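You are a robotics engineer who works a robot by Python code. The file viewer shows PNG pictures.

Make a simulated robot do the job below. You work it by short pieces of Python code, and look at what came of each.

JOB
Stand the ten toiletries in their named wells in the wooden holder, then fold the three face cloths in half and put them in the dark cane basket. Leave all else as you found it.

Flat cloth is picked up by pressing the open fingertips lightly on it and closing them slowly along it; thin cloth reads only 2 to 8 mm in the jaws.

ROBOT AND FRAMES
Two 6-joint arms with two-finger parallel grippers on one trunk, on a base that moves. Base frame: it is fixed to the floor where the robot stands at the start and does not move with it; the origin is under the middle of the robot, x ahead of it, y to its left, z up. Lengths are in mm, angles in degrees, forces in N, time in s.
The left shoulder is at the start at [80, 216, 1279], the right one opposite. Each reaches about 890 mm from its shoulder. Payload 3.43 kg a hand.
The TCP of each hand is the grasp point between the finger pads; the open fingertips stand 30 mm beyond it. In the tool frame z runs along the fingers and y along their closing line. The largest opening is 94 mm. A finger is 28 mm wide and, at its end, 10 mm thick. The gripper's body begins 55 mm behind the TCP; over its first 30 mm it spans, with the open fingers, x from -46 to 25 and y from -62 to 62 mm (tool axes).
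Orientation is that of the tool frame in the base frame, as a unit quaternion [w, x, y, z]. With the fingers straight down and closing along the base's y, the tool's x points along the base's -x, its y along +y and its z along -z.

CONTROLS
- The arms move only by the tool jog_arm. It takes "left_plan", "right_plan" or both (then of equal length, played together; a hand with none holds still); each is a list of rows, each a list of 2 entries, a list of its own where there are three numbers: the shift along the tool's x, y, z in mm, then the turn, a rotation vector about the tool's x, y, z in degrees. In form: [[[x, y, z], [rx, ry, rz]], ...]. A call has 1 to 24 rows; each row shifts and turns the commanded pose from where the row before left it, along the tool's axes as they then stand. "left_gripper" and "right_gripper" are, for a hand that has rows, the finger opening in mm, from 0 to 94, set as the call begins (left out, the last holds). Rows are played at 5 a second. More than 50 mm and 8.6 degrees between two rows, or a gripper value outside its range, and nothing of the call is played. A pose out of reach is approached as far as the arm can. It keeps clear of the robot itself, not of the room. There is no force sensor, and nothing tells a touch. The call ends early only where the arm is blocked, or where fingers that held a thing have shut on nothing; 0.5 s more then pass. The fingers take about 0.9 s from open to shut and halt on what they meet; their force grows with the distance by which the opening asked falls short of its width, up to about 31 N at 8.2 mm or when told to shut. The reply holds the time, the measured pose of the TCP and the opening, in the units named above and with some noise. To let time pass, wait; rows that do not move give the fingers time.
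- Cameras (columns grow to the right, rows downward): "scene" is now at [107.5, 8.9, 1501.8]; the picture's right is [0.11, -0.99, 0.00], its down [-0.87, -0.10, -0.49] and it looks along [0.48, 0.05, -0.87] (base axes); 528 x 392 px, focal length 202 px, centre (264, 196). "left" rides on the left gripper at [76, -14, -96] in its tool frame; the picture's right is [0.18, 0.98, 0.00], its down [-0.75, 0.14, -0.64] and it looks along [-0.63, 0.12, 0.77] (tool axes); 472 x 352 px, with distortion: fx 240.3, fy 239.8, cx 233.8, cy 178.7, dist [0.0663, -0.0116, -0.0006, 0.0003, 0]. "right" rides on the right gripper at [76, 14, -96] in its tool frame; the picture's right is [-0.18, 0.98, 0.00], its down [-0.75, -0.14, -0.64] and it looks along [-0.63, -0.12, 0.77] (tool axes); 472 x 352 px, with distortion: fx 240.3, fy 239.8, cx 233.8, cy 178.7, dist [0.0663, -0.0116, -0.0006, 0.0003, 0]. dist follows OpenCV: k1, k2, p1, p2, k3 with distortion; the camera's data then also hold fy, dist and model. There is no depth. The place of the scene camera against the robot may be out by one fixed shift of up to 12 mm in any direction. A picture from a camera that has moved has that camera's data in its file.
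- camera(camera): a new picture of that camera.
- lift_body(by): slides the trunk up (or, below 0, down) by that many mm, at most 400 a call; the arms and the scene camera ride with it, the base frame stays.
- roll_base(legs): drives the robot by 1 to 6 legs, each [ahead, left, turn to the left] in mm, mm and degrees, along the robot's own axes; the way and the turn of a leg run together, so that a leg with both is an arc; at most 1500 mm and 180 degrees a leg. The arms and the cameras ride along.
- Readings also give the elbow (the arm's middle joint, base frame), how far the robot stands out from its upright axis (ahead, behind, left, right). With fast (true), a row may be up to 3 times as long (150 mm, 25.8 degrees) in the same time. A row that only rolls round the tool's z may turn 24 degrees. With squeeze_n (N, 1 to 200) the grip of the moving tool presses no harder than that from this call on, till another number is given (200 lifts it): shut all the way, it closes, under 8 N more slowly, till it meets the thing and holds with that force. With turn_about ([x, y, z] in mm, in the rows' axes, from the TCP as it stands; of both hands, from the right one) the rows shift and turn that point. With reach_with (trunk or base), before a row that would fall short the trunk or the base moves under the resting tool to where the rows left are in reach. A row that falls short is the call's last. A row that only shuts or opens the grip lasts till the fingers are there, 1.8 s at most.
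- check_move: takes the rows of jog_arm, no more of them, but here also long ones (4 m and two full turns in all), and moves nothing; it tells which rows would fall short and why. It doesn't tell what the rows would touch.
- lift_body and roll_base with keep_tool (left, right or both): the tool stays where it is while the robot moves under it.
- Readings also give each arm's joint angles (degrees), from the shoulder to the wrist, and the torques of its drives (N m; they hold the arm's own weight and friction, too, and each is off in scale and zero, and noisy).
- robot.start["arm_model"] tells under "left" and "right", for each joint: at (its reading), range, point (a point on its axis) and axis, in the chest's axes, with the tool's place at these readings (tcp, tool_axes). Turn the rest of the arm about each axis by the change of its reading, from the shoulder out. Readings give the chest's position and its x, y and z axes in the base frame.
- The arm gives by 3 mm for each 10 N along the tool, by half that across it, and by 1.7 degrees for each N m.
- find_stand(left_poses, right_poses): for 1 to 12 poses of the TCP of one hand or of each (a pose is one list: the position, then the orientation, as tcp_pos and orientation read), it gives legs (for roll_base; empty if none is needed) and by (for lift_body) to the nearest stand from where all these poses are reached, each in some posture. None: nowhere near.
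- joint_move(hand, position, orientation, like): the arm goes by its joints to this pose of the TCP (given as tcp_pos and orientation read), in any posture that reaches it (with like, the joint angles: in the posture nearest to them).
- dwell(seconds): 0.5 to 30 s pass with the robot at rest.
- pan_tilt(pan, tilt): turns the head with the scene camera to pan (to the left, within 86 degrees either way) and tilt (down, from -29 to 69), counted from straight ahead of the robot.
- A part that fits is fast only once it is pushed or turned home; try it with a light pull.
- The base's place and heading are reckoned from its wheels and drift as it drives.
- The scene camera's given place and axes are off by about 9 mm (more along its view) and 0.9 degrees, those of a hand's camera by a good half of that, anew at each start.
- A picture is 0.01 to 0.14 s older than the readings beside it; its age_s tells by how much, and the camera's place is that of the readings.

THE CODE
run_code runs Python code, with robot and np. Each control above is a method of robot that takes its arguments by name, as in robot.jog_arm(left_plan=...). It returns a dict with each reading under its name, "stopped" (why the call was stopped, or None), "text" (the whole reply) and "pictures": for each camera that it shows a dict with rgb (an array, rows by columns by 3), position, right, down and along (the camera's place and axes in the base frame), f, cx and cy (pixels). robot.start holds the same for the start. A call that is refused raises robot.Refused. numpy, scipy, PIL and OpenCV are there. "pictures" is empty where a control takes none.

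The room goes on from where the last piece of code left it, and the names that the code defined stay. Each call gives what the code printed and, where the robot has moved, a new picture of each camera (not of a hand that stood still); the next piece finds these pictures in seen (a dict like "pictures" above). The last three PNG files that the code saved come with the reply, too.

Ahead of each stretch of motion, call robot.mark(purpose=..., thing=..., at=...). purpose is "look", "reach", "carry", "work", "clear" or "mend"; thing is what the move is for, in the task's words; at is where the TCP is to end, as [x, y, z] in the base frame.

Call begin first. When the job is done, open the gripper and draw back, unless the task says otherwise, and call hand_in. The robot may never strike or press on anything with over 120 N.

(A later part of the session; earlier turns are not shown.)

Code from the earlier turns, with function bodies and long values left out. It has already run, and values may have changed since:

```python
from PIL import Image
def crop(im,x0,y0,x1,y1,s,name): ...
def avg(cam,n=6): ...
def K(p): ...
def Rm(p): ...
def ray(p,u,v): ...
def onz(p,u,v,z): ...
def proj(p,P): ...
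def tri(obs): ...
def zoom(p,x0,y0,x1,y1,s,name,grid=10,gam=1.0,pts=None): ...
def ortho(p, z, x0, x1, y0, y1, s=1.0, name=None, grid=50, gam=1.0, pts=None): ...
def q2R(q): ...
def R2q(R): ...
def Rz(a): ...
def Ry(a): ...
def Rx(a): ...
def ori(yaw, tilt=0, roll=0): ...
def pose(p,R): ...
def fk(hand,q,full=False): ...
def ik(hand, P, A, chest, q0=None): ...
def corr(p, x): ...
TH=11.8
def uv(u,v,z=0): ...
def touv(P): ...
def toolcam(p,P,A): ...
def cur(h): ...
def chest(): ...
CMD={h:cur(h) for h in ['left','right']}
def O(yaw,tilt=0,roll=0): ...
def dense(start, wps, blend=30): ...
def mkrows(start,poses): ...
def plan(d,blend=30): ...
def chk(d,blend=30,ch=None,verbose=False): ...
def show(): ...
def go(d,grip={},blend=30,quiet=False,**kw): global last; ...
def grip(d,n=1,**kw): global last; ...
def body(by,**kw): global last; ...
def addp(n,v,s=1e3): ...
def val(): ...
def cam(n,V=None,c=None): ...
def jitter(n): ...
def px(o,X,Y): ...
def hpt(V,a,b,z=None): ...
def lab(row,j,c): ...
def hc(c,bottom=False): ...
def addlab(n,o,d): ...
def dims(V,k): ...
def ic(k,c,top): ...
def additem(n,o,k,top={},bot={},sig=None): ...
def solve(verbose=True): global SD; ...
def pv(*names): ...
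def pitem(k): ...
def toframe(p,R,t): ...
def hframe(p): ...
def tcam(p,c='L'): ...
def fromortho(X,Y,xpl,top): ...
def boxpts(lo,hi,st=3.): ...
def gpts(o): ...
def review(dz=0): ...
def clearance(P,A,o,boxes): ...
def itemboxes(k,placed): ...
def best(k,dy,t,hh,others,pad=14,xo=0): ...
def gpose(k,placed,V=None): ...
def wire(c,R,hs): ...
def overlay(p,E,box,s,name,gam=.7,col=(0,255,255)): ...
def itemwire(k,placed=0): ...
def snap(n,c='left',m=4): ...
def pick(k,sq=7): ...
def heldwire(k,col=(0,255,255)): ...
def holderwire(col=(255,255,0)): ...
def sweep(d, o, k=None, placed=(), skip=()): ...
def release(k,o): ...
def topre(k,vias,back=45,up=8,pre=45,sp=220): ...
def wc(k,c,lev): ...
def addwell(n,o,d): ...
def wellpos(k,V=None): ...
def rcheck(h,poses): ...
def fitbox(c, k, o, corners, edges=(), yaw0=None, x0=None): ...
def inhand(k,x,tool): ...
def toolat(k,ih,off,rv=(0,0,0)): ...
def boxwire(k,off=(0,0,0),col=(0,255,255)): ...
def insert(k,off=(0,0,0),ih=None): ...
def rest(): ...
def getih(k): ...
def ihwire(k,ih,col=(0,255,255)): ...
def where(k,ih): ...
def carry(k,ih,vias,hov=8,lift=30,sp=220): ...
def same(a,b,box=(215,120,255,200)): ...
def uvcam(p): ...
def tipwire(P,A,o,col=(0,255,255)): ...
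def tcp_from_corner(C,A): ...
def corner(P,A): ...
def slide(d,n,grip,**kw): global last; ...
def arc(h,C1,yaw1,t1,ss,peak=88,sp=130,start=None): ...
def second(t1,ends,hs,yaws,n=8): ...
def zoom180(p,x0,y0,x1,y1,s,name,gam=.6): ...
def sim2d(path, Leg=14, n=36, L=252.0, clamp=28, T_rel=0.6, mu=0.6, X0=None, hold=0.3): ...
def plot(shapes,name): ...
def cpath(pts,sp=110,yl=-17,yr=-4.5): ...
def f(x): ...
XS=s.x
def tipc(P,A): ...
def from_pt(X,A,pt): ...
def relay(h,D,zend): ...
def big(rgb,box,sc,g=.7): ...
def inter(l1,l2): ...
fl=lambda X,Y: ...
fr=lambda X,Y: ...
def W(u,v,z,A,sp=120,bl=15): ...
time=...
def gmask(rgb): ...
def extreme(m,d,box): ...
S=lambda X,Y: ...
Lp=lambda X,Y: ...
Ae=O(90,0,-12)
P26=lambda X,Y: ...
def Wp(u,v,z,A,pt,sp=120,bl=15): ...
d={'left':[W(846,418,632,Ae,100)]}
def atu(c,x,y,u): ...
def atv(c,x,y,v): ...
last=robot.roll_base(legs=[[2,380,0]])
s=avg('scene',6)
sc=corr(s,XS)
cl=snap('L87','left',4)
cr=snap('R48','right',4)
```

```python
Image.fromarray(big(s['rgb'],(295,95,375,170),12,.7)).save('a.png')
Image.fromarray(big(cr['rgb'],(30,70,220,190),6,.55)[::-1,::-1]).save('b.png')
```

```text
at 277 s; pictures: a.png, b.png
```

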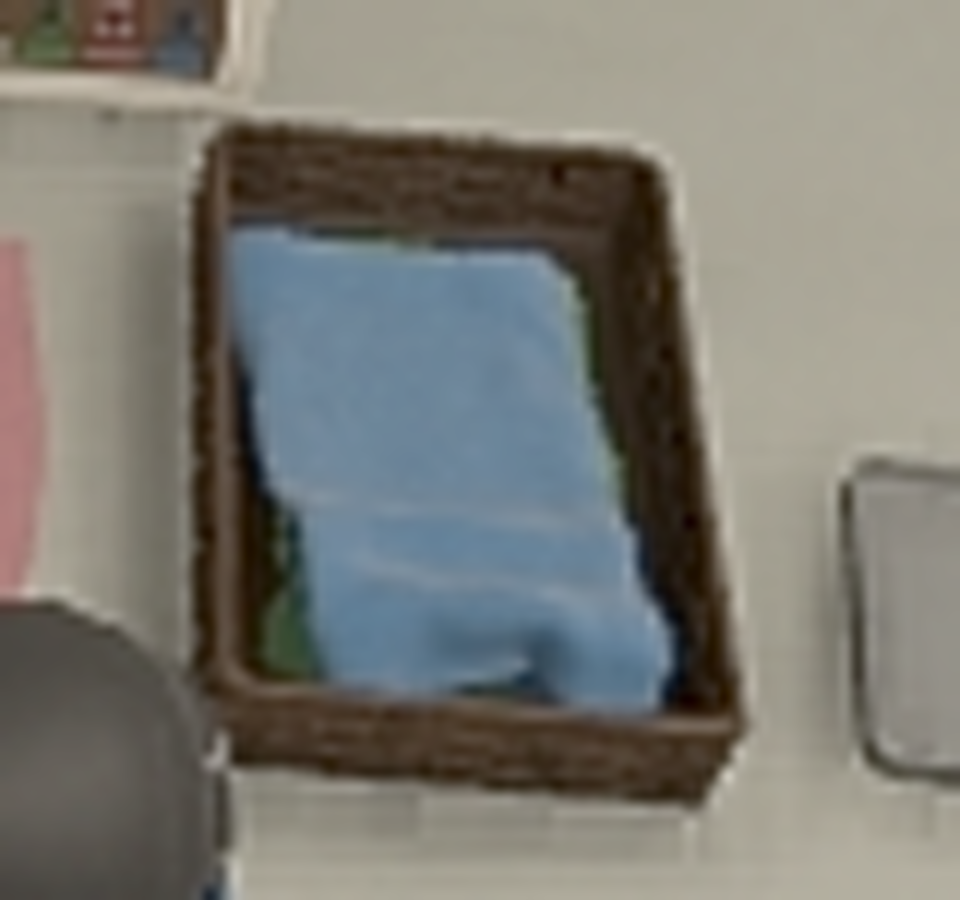

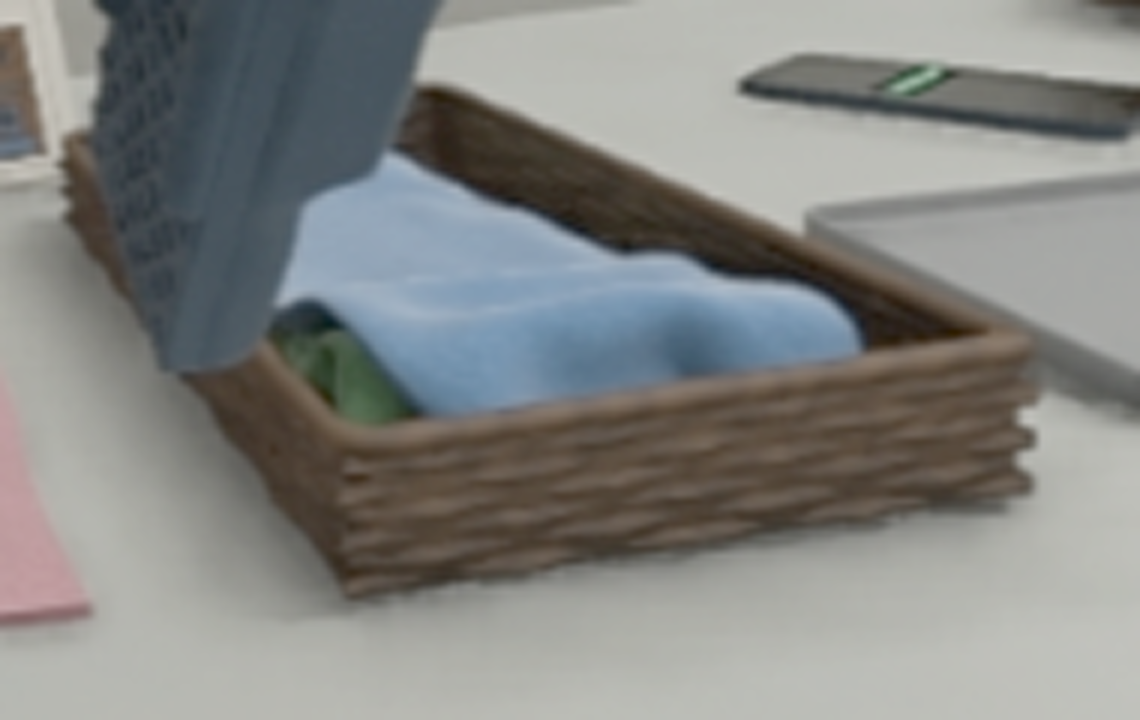

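```python
A0=O(0,0)
d={'left':[W(812,790,632,O(40,3,-4),120,15),W(799,786,600,O(2,0,0),110,10),W(798,786,561,A0,60)],
   'right':[W(740,603,665,O(0,16),150,30),W(798,596,600,O(0,1),110,10),W(800,596,561,A0,60)]}
chk(d); ps,rows=plan(d); t=robot.check_move(left_plan=rows['left'],right_plan=rows['right'])['text']; print(t)
if 'every row' in t:
    robot.mark(purpose='reach',thing='pink face cloth',at=list(map(float,d['left'][-1][0])))
    go(d,{'left':34,'right':34})
    cl=snap('L88','left',3); cr=snap('R49','right',3)
    Image.fromarray(np.hstack([big(cl['rgb'],(100,60,372,260),2.7,.55)[::-1,::-1],big(cr['rgb'],(100,60,372,260),2.7,.55)[::-1,::-1]])).save('a.png')
```

```text
left 15 rows maxerr 0.0 min [  -8.1   48.3    0.    45.5   -0.9 -102.2    7.9] max [ -6.8  49.5   0.   59.    0.7 -94.6  91.9] end [ -8.1  49.    0.   45.5   0.  -94.6   7.9]
right 15 rows maxerr 0.0 min [ -30.2   15.3    0.    36.6  -18.7 -111.5   14.4] max [-14.1  53.6   0.  128.    0.  -90.2  18.8] end [-14.1  53.6   0.   36.6   0.  -90.2  14.4]
every row is in reach
left uv [797.9 784.7 593.8] err [ 0.2 -1.3  2.8] ang 0.3 w 33.6 q [-8.1, 49.0, 0.0, 46.0, -0.2, -94.9, 7.8]
right uv [800.2 595.1 593.8] err [ 0.4 -0.8  2.8] ang 0.3 w 33.0 q [-14.2, 53.5, 0.0, 37.2, 0.0, -90.4, 14.4]
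chest [ -29.1  660.1 1017.    12.1] stopped None
at 280 s; pictures: scene, right, left, a.png
```

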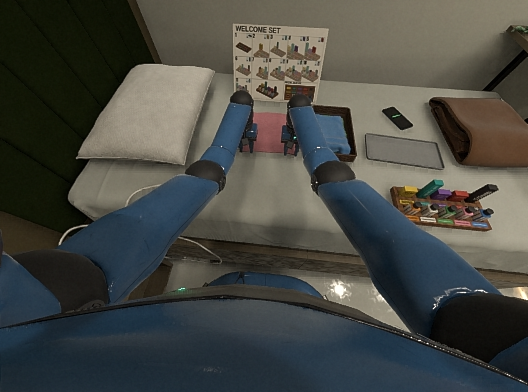

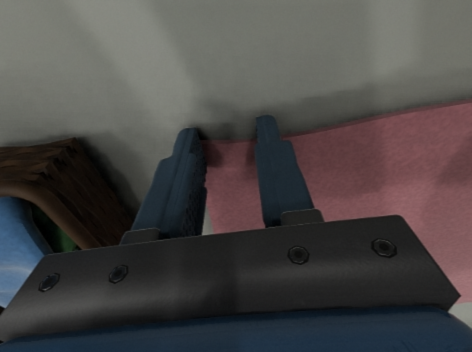

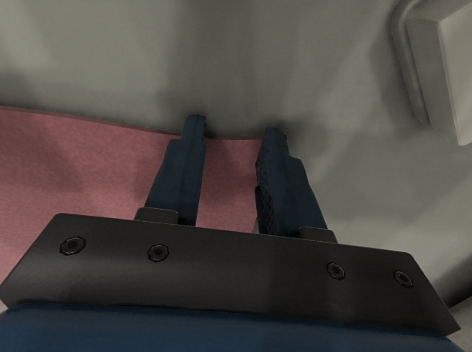

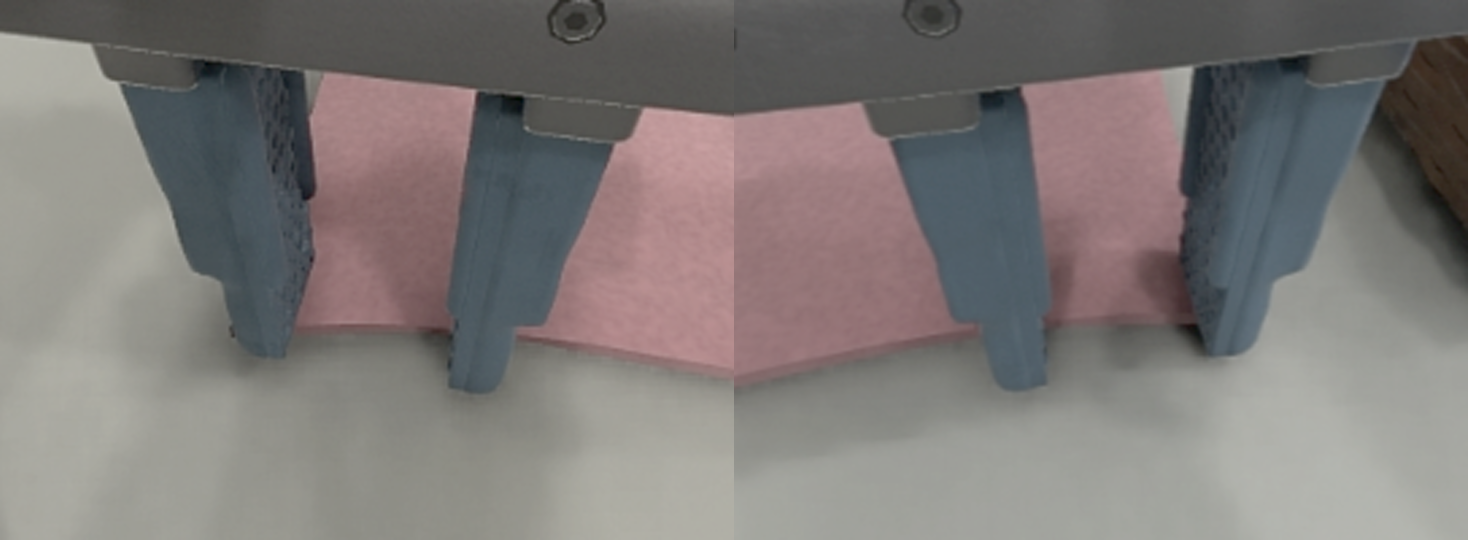

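```python
e=Rz(TH)@np.array([0,1,0.])
robot.mark(purpose='reach',thing='pink face cloth',at=list(map(float,CMD['left'][0]-12*e)))
slide({'left':-12*e,'right':12*e},5,0,squeeze_n=20)
cl=snap('L89','left',2); cr=snap('R50','right',2)
Image.fromarray(np.hstack([big(cl['rgb'],(100,60,372,260),2.7,.55)[::-1,::-1],big(cr['rgb'],(100,60,372,260),2.7,.55)[::-1,::-1]])).save('a.png')
for dz in (160,190,220):
    ch=chest()+[0,0,dz,0]; out=[]
    for (u,z,t) in [(550,815,20),(575,768,20),(720,658,22),(595,569,0),(660,564,0)]:
        o=[]
        for h,v in [('left',748),('right',582)]:
            w=W(u,v,z,O(0,t)); q,er=ik(h,w[0],w[1],ch,[0,10,0,90,0,-90,0]); o.append('%2.0f/%3.0f/%4.0f'%(er,q[3],q[5]))
        out.append(' '.join(o))
    print(dz,' | '.join(out))
```

```text
left uv [798.8 773.  593.9] err [ 0.9 -0.8  2.9] ang 0.5 w 2.5 q [-9.2, 49.7, 0.0, 44.8, -0.4, -94.4, 8.8]
right uv [801.  606.8 593.4] err [ 1.2 -0.9  2.4] ang 0.4 w 3.9 q [-15.2, 55.0, 0.0, 34.3, 0.2, -89.0, 15.4]
chest [ -28.7  660.  1017.    12.1] stopped None
160 14/134/-115 14/133/-115 |  0/125/-110  0/124/-110 |  0/ 85/ -81  0/ 84/ -81 |  0/ 81/ -92  0/ 79/ -92 |  0/ 63/ -86  0/ 62/ -86
190  0/131/-114  0/129/-114 |  0/122/-104  0/120/-105 |  0/ 80/ -76  0/ 79/ -76 |  0/ 74/ -86  0/ 73/ -86 |  0/ 55/ -80  0/ 53/ -79
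220  0/128/-108  0/126/-109 |  0/118/ -99  0/117/ -99 |  0/ 75/ -71  0/ 73/ -71 |  0/ 67/ -80  0/ 66/ -80 |  0/ 45/ -72  0/ 43/ -71
at 282 s; pictures: scene, right, left, a.png
```

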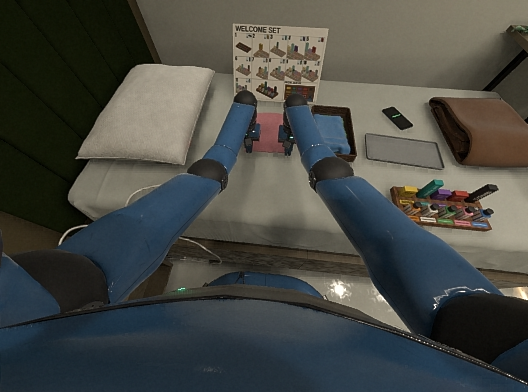

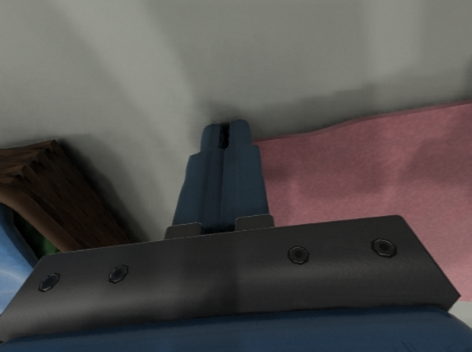

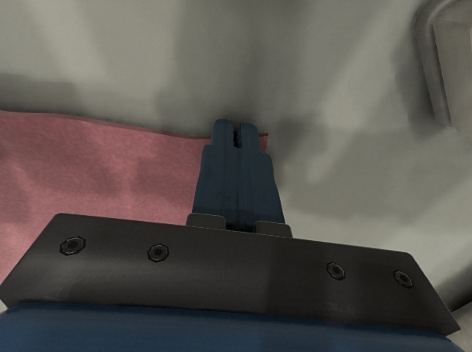

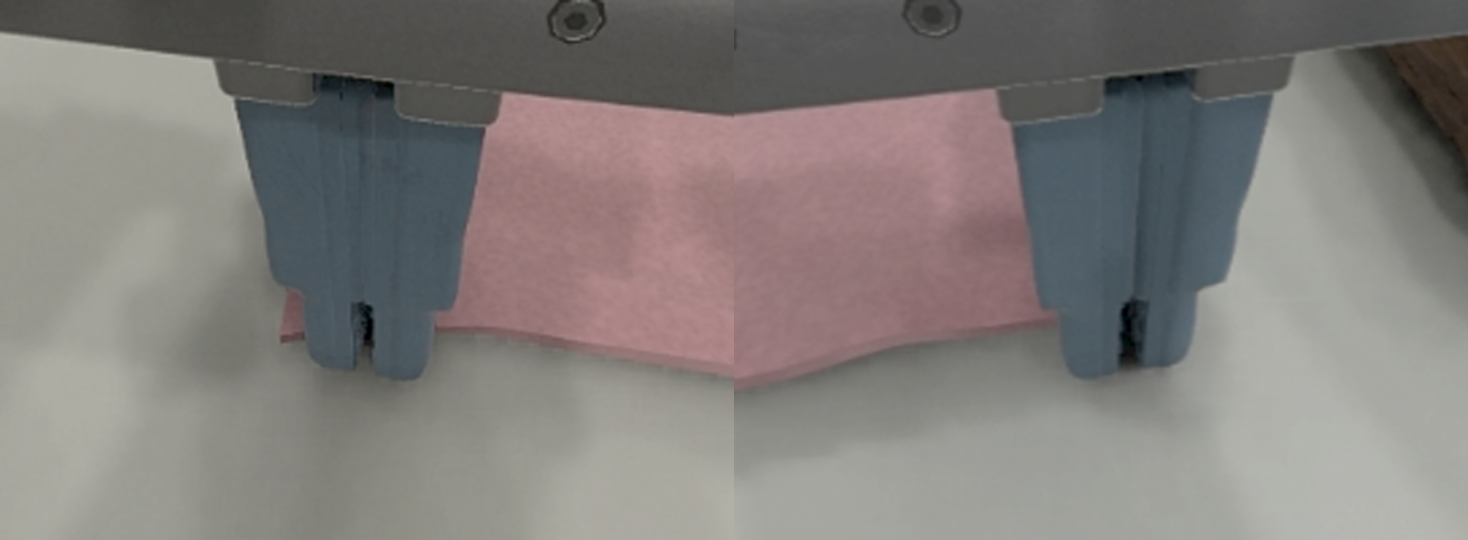

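```python
As=O(0,22)
d1={'left':[W(680,762,812,O(0,14),170,40),W(552,752,815,As,130)],'right':[W(681,594,812,O(0,14),170,40),W(552,584,815,As,130)]}
robot.mark(purpose='work',thing='pink face cloth',at=list(map(float,d1['left'][-1][0])))
body(195)
chk(d1); ps,rows=plan(d1); t=robot.check_move(left_plan=rows['left'],right_plan=rows['right'])['text']; print(t)
if 'every row' in t:
    go(d1,{'left':0,'right':0},squeeze_n=26)
    time.sleep(.6)
cl=snap('L90','left',1); cr=snap('R51','right',1); s=avg('scene',2)
Image.fromarray(big(s['rgb'],(200,140,330,240),8)).save('a.png')
Image.fromarray(np.hstack([big(cl['rgb'],(0,0,322,240),2.3,.55)[::-1,::-1],big(cr['rgb'],(150,0,472,240),2.3,.55)[::-1,::-1]])).save('b.png')
```

```text
left uv [798.6 772.7 785.5] err [ 0.8 -1.1 -0.5] ang 0.3 w 2.5 q [-9.2, 49.7, 0.0, 44.5, -0.2, -94.3, 8.9]
right uv [800.2 607.2 784.7] err [ 0.3 -0.7 -1.3] ang 0.4 w 4.2 q [-15.2, 54.8, 0.0, 34.2, 0.4, -89.0, 15.4]
chest [ -27.5  660.5 1211.3   12.1] stopped None
left 10 rows maxerr 0.0 min [ -23.     0.3    0.    57.6   -8.9 -112.3    9.2] max [ -9.5  43.5   0.  131.4  -0.3 -99.2  18. ] end [ -23.     0.3    0.   131.4   -8.9 -111.    18. ]
right 10 rows maxerr 0.0 min [ -27.9    1.9    0.    50.5  -10.9 -112.1   16. ] max [-15.8  47.2   0.  129.5  -0.5 -95.9  22.4] end [ -27.9    1.9    0.   129.5  -10.9 -111.4   22.4]
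every row is in reach
left uv [540.9 751.  842.9] err [ 0.3 -1.   0.1] ang 0.2 w 2.2 q [-23.2, 0.5, 0.0, 131.3, -9.0, -111.2, 18.1]
right uv [541.  581.9 842.7] err [ 0.7 -2.  -0.1] ang 0.2 w 3.6 q [-27.3, 1.9, 0.0, 129.6, -10.5, -111.4, 21.9]
chest [ -28.2  660.3 1211.3   12.1] stopped None
at 290 s; pictures: scene, right, left, a.png, b.png
```

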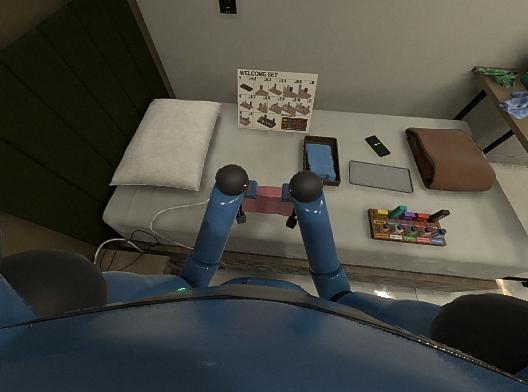

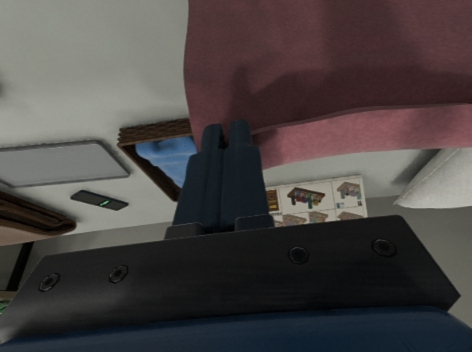

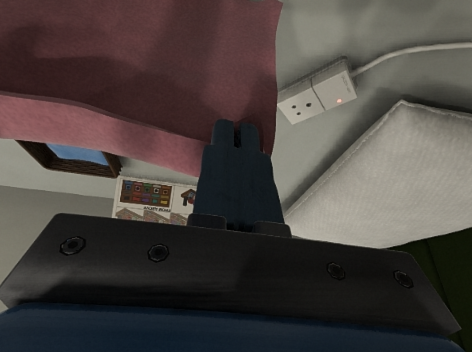

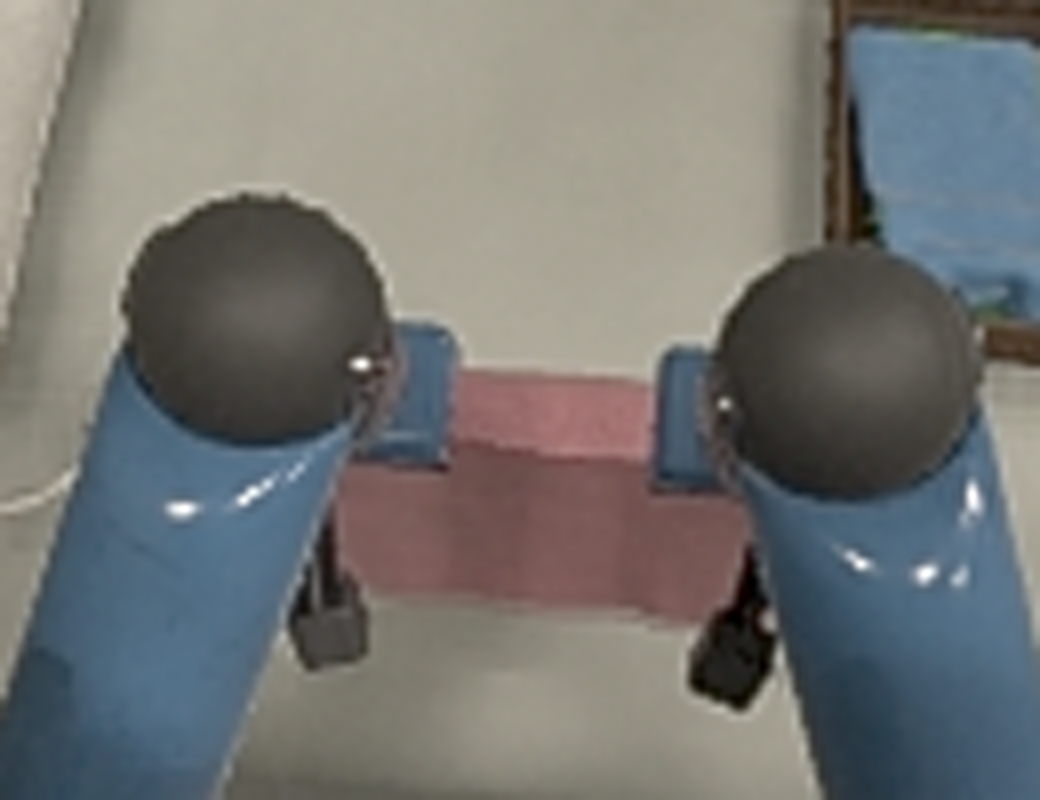

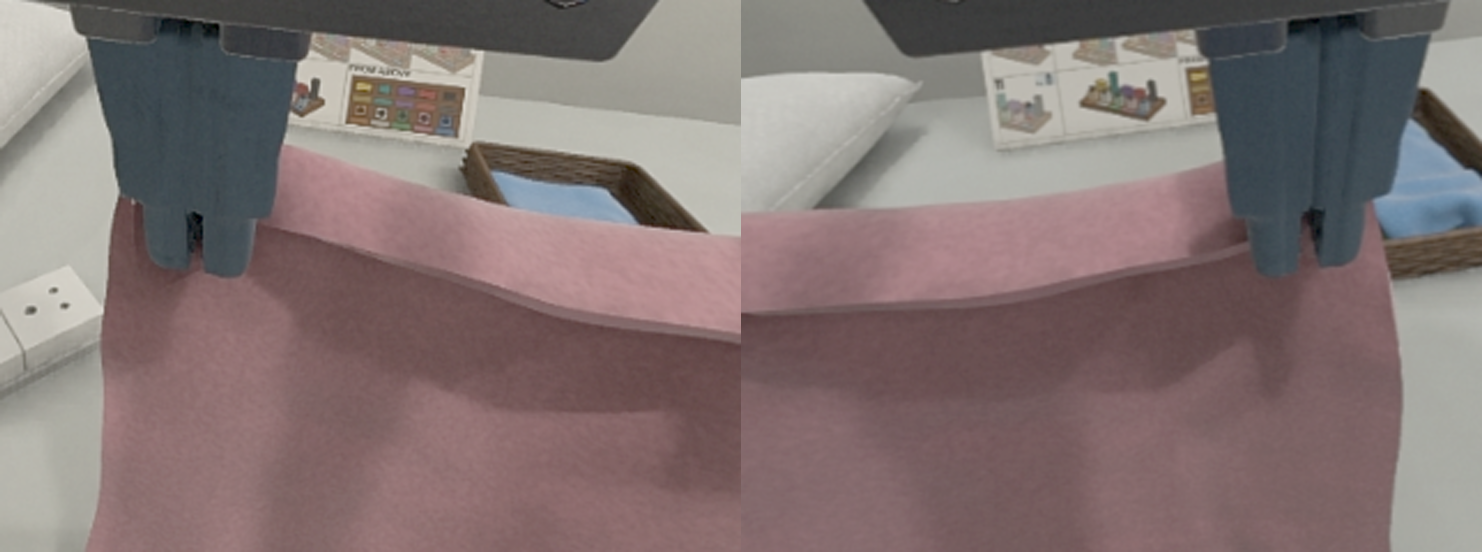

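```python
path=[(575,768,21),(625,718,21),(685,678,22),(723,658,22),(695,640,16),(640,602,6)]
d={'left':[W(u,752,z,O(0,t),125,14) for u,z,t in path],'right':[W(u,584,z,O(0,t),125,14) for u,z,t in path]}
chk(d)
ps,rows=plan(d); t=robot.check_move(left_plan=rows['left'],right_plan=rows['right'])['text']; print(t)
if 'every row' in t:
    robot.mark(purpose='work',thing='pink face cloth',at=list(map(float,d['left'][-1][0])))
    go(d)
    cl=snap('L91','left',3); cr=snap('R52','right',3); s=avg('scene',4)
    Image.fromarray(big(s['rgb'],(200,130,330,230),8)).save('a.png')
    a=ortho(uvcam(cl),565,550,810,490,850,2.,'b.png',50,.6); b=ortho(uvcam(cr),565,550,810,490,850,2.,'c.png',50,.6)
```

```text
left 14 rows maxerr 0.0 min [ -22.5    0.     0.    75.9   -8.5 -108.7   14.9] max [-14.9  16.7   0.  129.   -1.6 -75.9  18. ] end [-15.4  14.5   0.   75.9  -1.6 -84.7  15.2]
right 14 rows maxerr 0.0 min [ -27.2    1.6    0.    74.2  -10.4 -109.1   18.7] max [-18.1  17.9   0.  127.1  -2.  -75.7  22.4] end [-18.7  15.8   0.   74.2  -2.  -84.3  19.1]
every row is in reach
left uv [636.6 751.1 631.8] err [-0.  -0.9 -0. ] ang 0.2 w 2.2 q [-15.6, 14.3, 0.0, 76.3, -1.7, -84.6, 15.3]
right uv [637.2 582.5 631.1] err [ 0.6 -1.4 -0.7] ang 0.2 w 3.6 q [-18.5, 15.7, 0.0, 74.3, -1.7, -84.2, 18.8]
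chest [ -28.   660.4 1211.3   12.1] stopped None
at 293 s; pictures: scene, right, left, a.png, b.png, c.png
```

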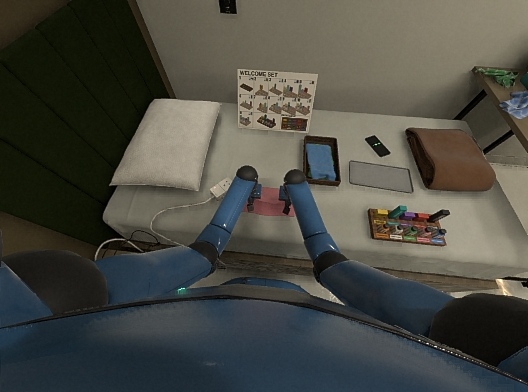

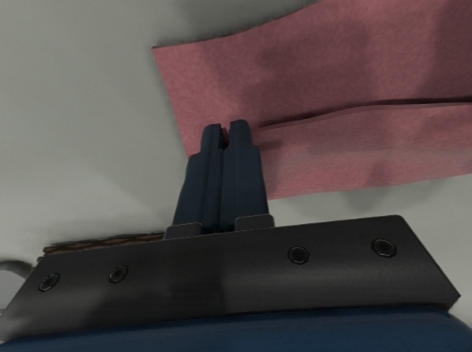

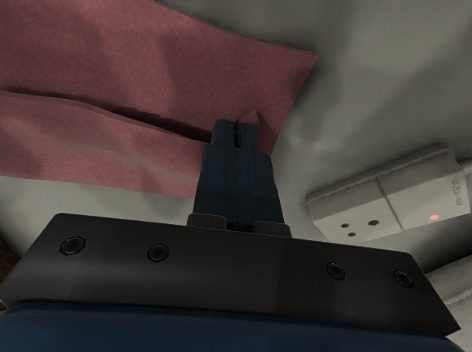

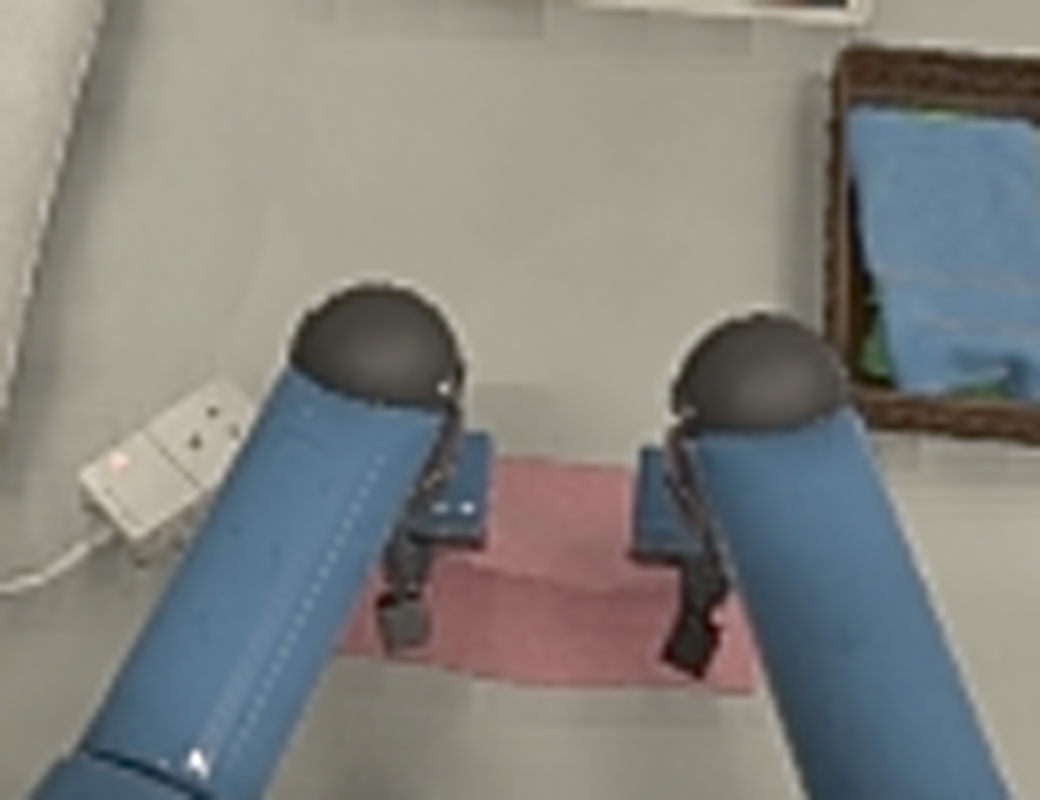

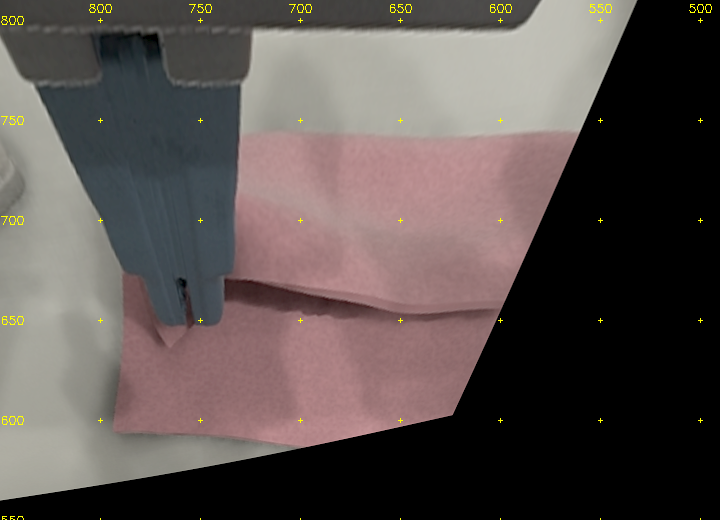

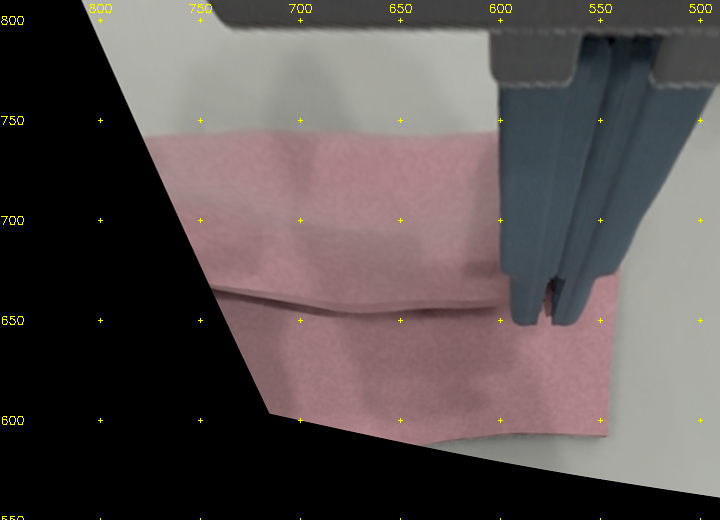

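```python
A0=O(0,0)
d={'left':[W(603,755,582,O(0,1),100,8),W(590,755,574,A0,70,4),W(589,755,568.5,A0,40)],'right':[W(602,587,582,O(0,1),100,8),W(589,587,574,A0,70,4),W(588,587,568.5,A0,40)]}
chk(d)
robot.mark(purpose='work',thing='pink face cloth',at=list(map(float,d['left'][-1][0])))
go(d)
cl=snap('L92','left',2); cr=snap('R53','right',2)
a=ortho(uvcam(cl),567,540,750,540,840,2.5,'b.png',50,.6); b=ortho(uvcam(cr),567,540,750,500,800,2.5,'c.png',50,.6)
```

```text
left 4 rows maxerr 0.0 min [-16.   10.7   0.   75.3  -1.1 -87.   15.3] max [-15.5  13.6   0.   76.1   0.  -85.6  15.7] end [-16.   10.7   0.   75.3   0.  -86.   15.7]
right 4 rows maxerr 0.0 min [-20.3  12.3   0.   73.3  -1.4 -86.4  19.5] max [-19.1  15.    0.   74.2   0.  -85.1  20.6] end [-20.3  12.3   0.   73.3   0.  -85.5  20.6]
left uv [589.4 754.  599.5] err [ 0.6 -0.9  1. ] ang 0.2 w 2.2 q [-16.1, 10.8, 0.0, 75.5, -0.1, -86.2, 15.8]
right uv [588.3 586.2 598.8] err [ 0.5 -0.7  0.3] ang 0.4 w 3.6 q [-20.2, 12.1, 0.0, 73.6, 0.0, -85.4, 20.5]
chest [ -28.2  660.2 1211.3   12.1] stopped None
at 295 s; pictures: scene, right, left, b.png, c.png
```

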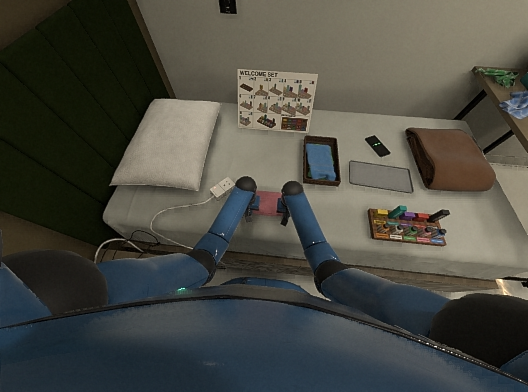

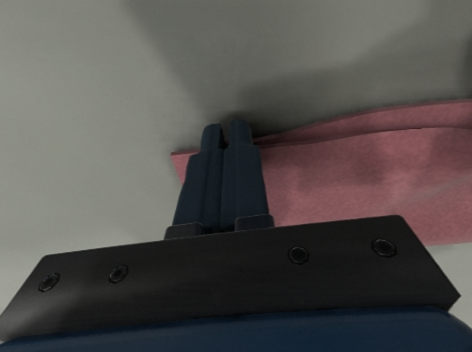

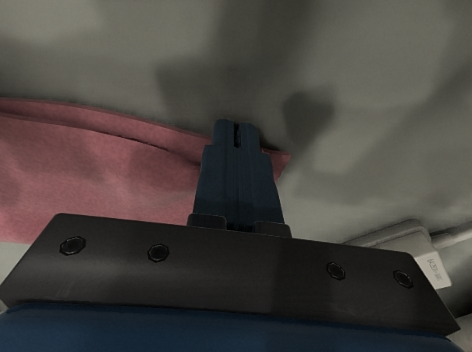

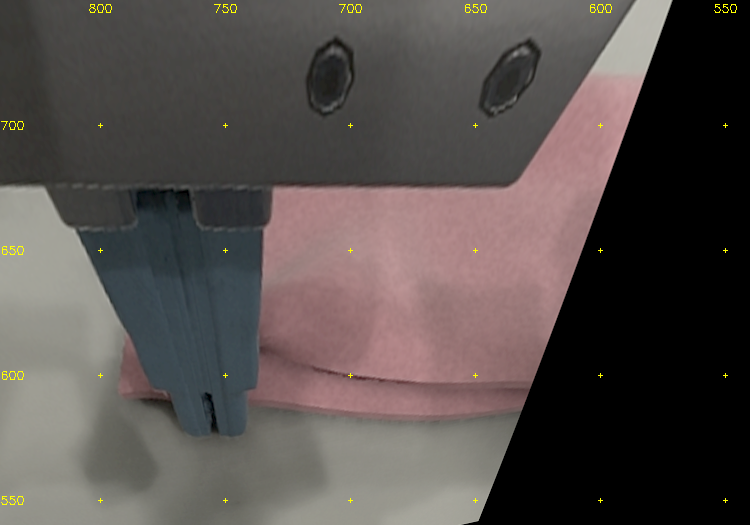

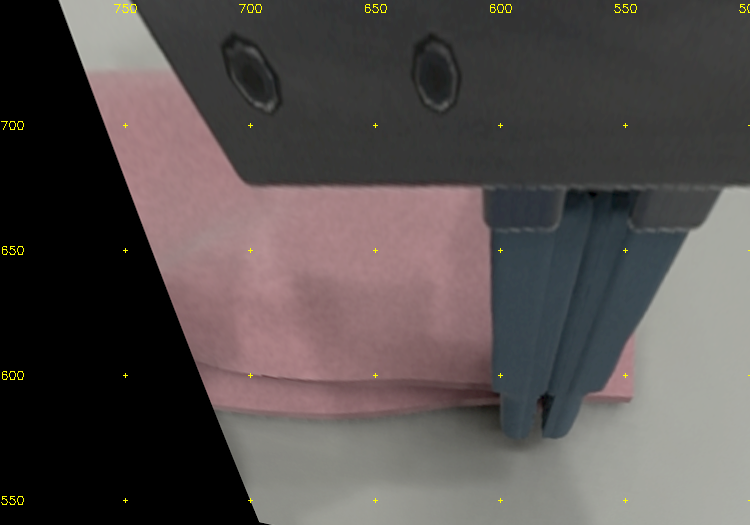

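```python
e=Rz(TH)@np.array([0,1,0.]); f_=Rz(TH)@np.array([1,0,0.])
robot.mark(purpose='clear',thing='pink face cloth',at=list(map(float,CMD['right'][0]-15*e)))
slide({'left':15*e-5*f_+[0,0,-1],'right':-15*e-3*f_+[0,0,-1.5]},3,36,squeeze_n=20)
d={'right':[W(587,572,595,O(0,2),110,15),W(628,580,640,O(0,10),110)],'left':[W(585,770,595,O(0,2),170,15),W(590,790,660,O(0,14),170,25),W(610,840,725,O(-8,36),170)]}
chk(d); go(d,{'right':44})
cl=snap('L93','left',4); cr=snap('R54','right',4); s=avg('scene',4); sc=corr(s,XS)
b=ortho(uvcam(cr),568,540,770,490,850,2.5,'b.png',50,.6); a=ortho(uvcam(sc),568,540,770,490,850,2.5,'c.png',50,.6)
```

```text
left uv [583.8 770.1 597.7] err [-0.2  0.   0.2] ang 0.1 w 36.1 q [-14.2, 9.2, 0.0, 77.2, -0.1, -86.3, 13.8]
right uv [585.6 571.1 597.5] err [ 0.7 -0.7  0.5] ang 0.3 w 35.8 q [-18.3, 10.7, 0.0, 75.2, 0.1, -85.6, 18.6]
chest [ -28.5  660.3 1211.3   12.1] stopped None
right 7 rows maxerr 0.0 min [-19.4   9.5   0.   76.8  -3.4 -89.3  18.9] max [-18.6  10.8   0.   87.4  -0.2 -86.7  19.5] end [-19.4  10.8   0.   87.4  -3.4 -88.8  19.5]
left 7 rows maxerr 0.0 min [-14.3  -9.8   0.   81.8  -2.7 -90.2  -6.2] max [ -2.1   8.1   0.  118.5   3.8 -72.9  14. ] end [ -2.1  -9.8   0.  118.5   3.8 -72.9  -6.2]
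left uv [592.3 841.6 750.3] err [-0.  -0.9  1. ] ang 0.2 w 36.1 q [-2.3, -9.8, 0.0, 118.9, 3.6, -73.3, -6.0]
right uv [623.8 578.6 669.7] err [ 1.3 -1.2  0.2] ang 0.4 w 44.0 q [-19.1, 10.7, 0.0, 87.7, -2.9, -88.7, 19.1]
chest [ -28.1  660.4 1211.3   12.1] stopped None
at 297 s; pictures: scene, right, left, b.png, c.png
```

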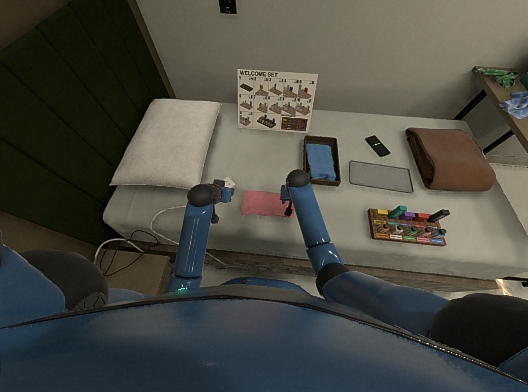

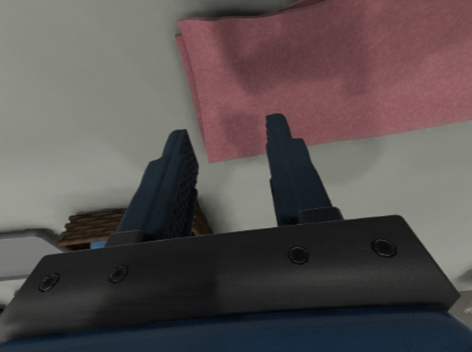

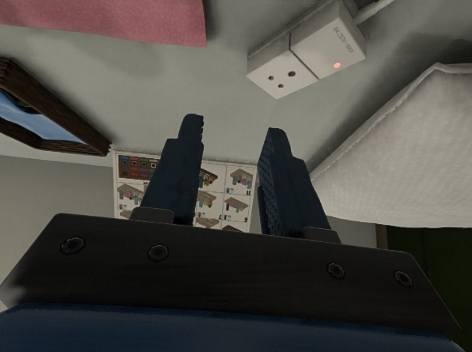

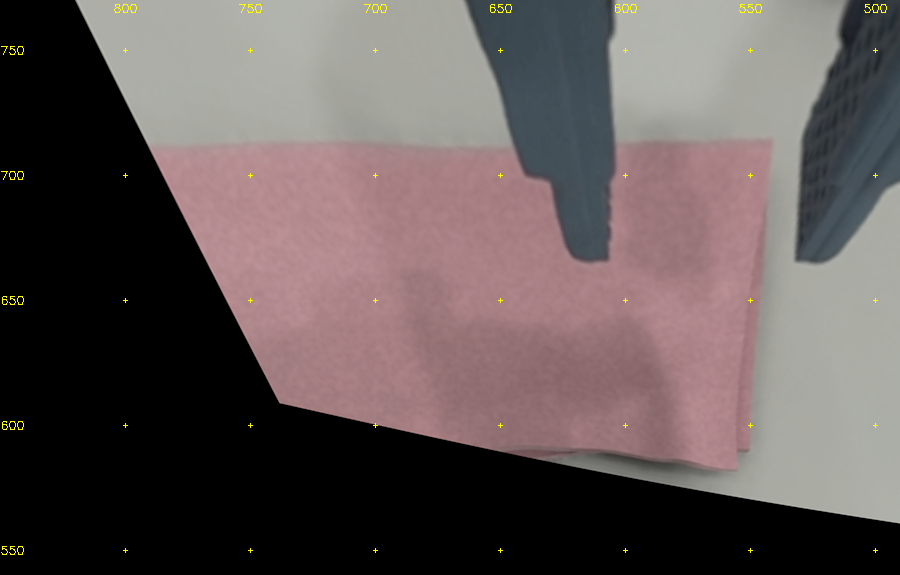

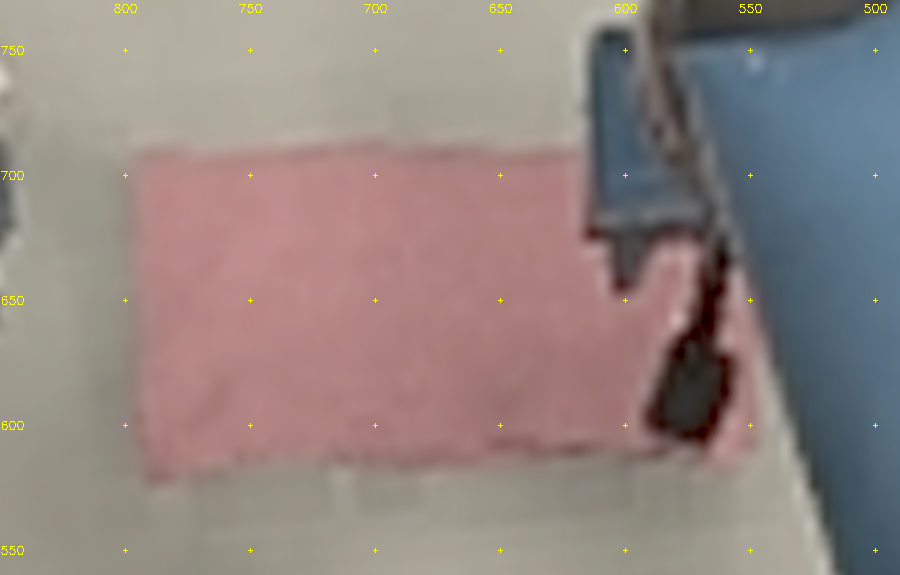

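```python
A0=O(-2,0)
d={'right':[W(645,583,590,A0,110,10),W(646,583,564.3,A0,55)]}
chk(d)
robot.mark(purpose='reach',thing='pink face cloth',at=list(map(float,d['right'][-1][0])))
go(d,{'right':46})
cr=snap('R55','right',2)
Image.fromarray(big(cr['rgb'],(100,60,372,260),3,.55)[::-1,::-1]).save('a.png')
give=cur('right')[0][2]-CMD['right'][0][2]; print('give',give)
if 1.5<give<4.5:
    e=Rz(TH-2)@np.array([0,1,0.])
    slide({'right':16*e},6,0,squeeze_n=22)
    cr=snap('R56','right',2)
    Image.fromarray(big(cr['rgb'],(80,0,392,240),3.2,.55)[::-1,::-1]).save('b.png')
```

```text
right 5 rows maxerr 0.0 min [-18.9  13.2   0.   57.1  -2.5 -88.4  19.6] max [-17.4  22.7   0.   82.2   0.  -79.9  19.7] end [-17.4  22.7   0.   57.1   0.  -79.9  19.7]
left uv [592.  841.5 750.1] err [-0.3 -1.   0.8] ang 0.2 w 36.1 q [-2.3, -9.8, 0.0, 118.7, 3.5, -73.2, -5.9]
right uv [646.6 582.  596.6] err [ 0.8 -0.9  2.3] ang 0.3 w 44.5 q [-17.3, 22.8, 0.0, 57.5, 0.1, -80.3, 19.3]
chest [ -29.   660.2 1211.3   12.1] stopped None
give 2.300000000000068
left uv [592.3 841.3 750.2] err [-0.  -1.2  0.9] ang 0.2 w 36.1 q [-2.3, -9.8, 0.0, 118.8, 3.5, -73.3, -5.9]
right uv [647.9 596.9 596.7] err [ 1.7 -1.8  2.4] ang 0.3 w 11.2 q [-18.9, 23.8, 0.0, 55.9, 0.0, -79.5, 21.0]
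chest [ -28.5  660.  1211.3   12.1] stopped None
at 301 s; pictures: scene, right, a.png, b.png
```

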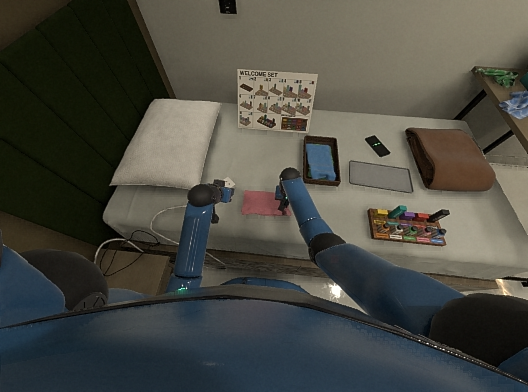

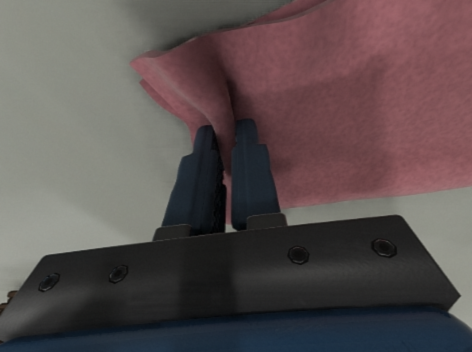

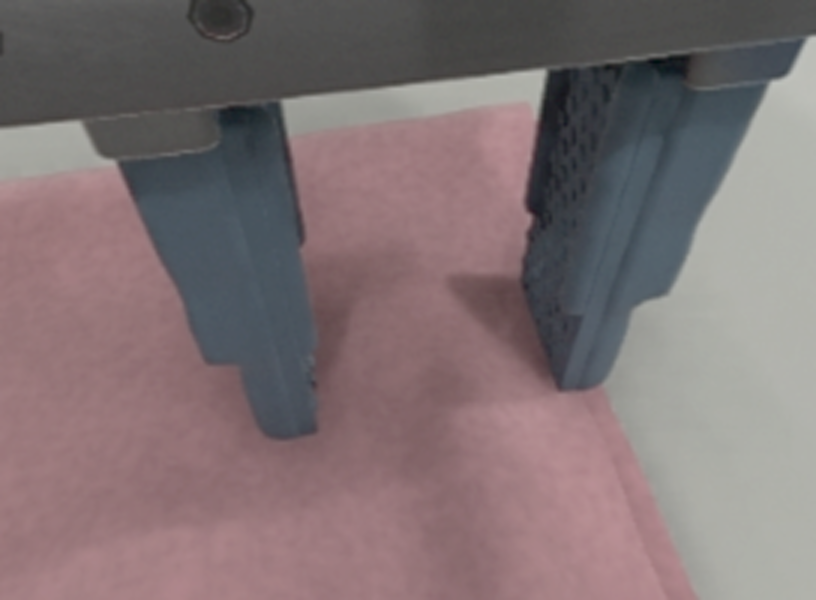

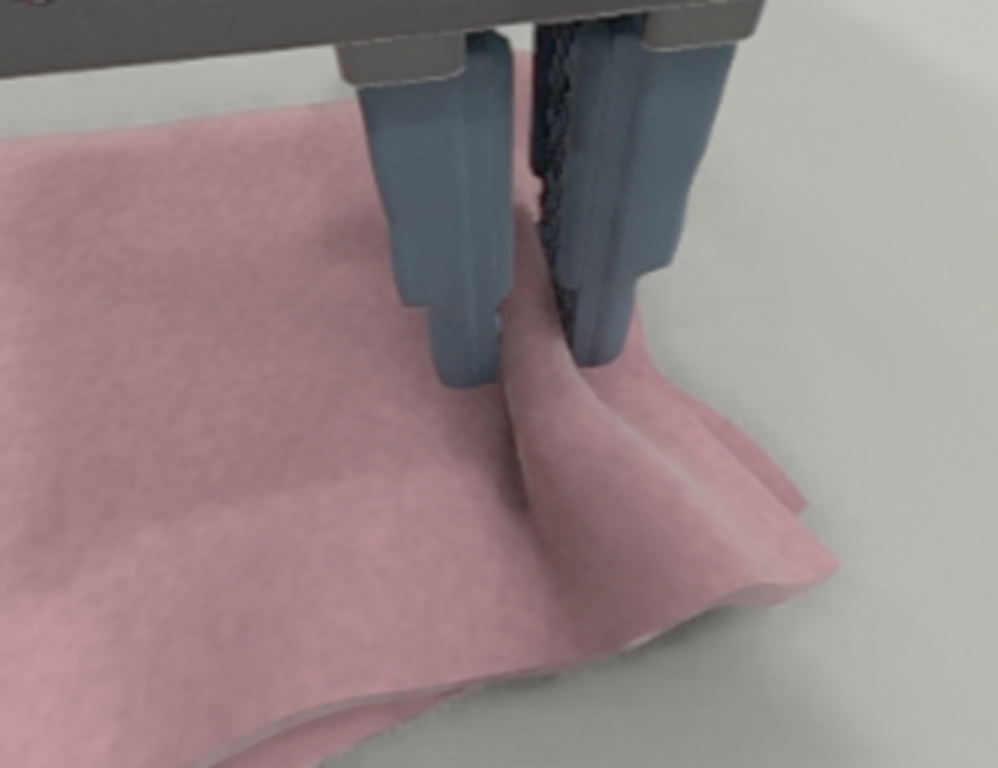

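```python
d={'right':[W(646,610,620,O(-2,0,8),170,20),W(648,635,720,O(-2,0,20),170,30),W(660,625,805,O(-18,0,30),170,30),W(720,540,838,O(-62,0,45),170,40),W(800,430,840,O(-90,0,56),170)]}
chk(d); ps,rows=plan(d); t=robot.check_move(right_plan=rows['right'][:24])['text']; print(len(rows['right']),t)
ch=chest()+[0,0,-155,0]
print(ik('left',*CMD['left'],ch,last['left_joint angles']))
for (u,z,r) in [(800,840,56),(1040,830,58),(1044,795,58),(970,715,43),(920,678,29),(868,645,14),(842,600,12)]:
    w=W(u,425,z,O(-90,0,r)); print(u,z,ik('right',w[0],w[1],ch,[0,40,0,50,0,-60,90]))
if 'every row' in t:
    robot.mark(purpose='carry',thing='pink face cloth',at=list(map(float,d['right'][-1][0])))
    go(d,{'right':0},squeeze_n=30)
    body(-155,keep_tool='both')
    for h in CMD: CMD[h]=cur(h)
    cl=snap('L94','left',2); cr=snap('R57','right',2); s=avg('scene',3)
    Image.fromarray(big(s['rgb'],(260,60,400,210),6)).save('a.png')
    Image.fromarray(big(cr['rgb'],(0,0,322,240),3.2,.6)).save('b.png')
    Image.fromarray(big(cl['rgb'],(0,40,200,240),4.5,.6)[::-1,::-1]).save('c.png')
```

```text
right 18 rows maxerr 0.0 min [ -18.4   10.1    0.    61.1    0.9 -103.2   19.2] max [  1.2  22.4   0.  112.2  26.9 -59.9  89.1] end [  1.2  12.7   0.  103.2   0.9 -59.9  89.1]
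18 every row is in reach
(array([  -2. ,    2.7,    0. ,  137.1,    3.8, -104. ,   -4.2]), np.float64(6.645093585664122e-13))
800 840 (array([  1.8,  25.7,   0. , 115.7,   1.3, -85.5,  89. ]), np.float64(9.181288409903135e-12))
1040 830 (array([  1.3,  61.3,   0. ,  42.4,   1.2, -45.8,  88.6]), np.float64(2.344968699385342e-13))
1044 795 (array([  1.3,  62. ,   0. ,  34.8,   1.4, -38.8,  88.4]), np.float64(7.369869085866579e-13))
970 715 (array([  1.3,  50.7,   0. ,  51.6,   0.8, -59.3,  88.8]), np.float64(1.6529089475315648e-13))
920 678 (array([  1.3,  49.7,   0. ,  52.9,   0.5, -73.6,  88.9]), np.float64(2.717684828338812e-13))
868 645 (array([  1.3,  50.8,   0. ,  48.9,   0.3, -85.7,  89. ]), np.float64(2.5842651727948527e-13))
842 600 (array([  1.4,  45.8,   0. ,  50.7,   0.2, -84.5,  88.9]), np.float64(1.9856378559898866e-13))
left uv [592.5 841.4 750. ] err [ 0.2 -1.   0.7] ang 0.2 w 36.1 q [-2.3, -9.8, 0.0, 118.8, 3.5, -73.3, -5.9]
right uv [776.  428.8 857. ] err [ 1.1 -1.   0.2] ang 0.2 w 7.3 q [1.4, 12.8, 0.0, 103.3, 1.2, -60.1, 88.7]
chest [ -28.1  660.2 1211.3   12.1] stopped None
left uv [592.7 841.5 750.4] err [ 0.4 -0.9  1.1] ang 0.2 w 36.1 q [-2.3, 2.8, 0.0, 137.1, 3.5, -104.1, -4.0]
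right uv [775.9 429.  857. ] err [ 1.  -0.8  0.2] ang 0.2 w 7.3 q [1.4, 25.7, 0.0, 115.6, 1.1, -85.5, 89.1]
chest [ -28.1  660.3 1057.9   12.1] stopped None
at 308 s; pictures: scene, right, a.png, b.png, c.png
```

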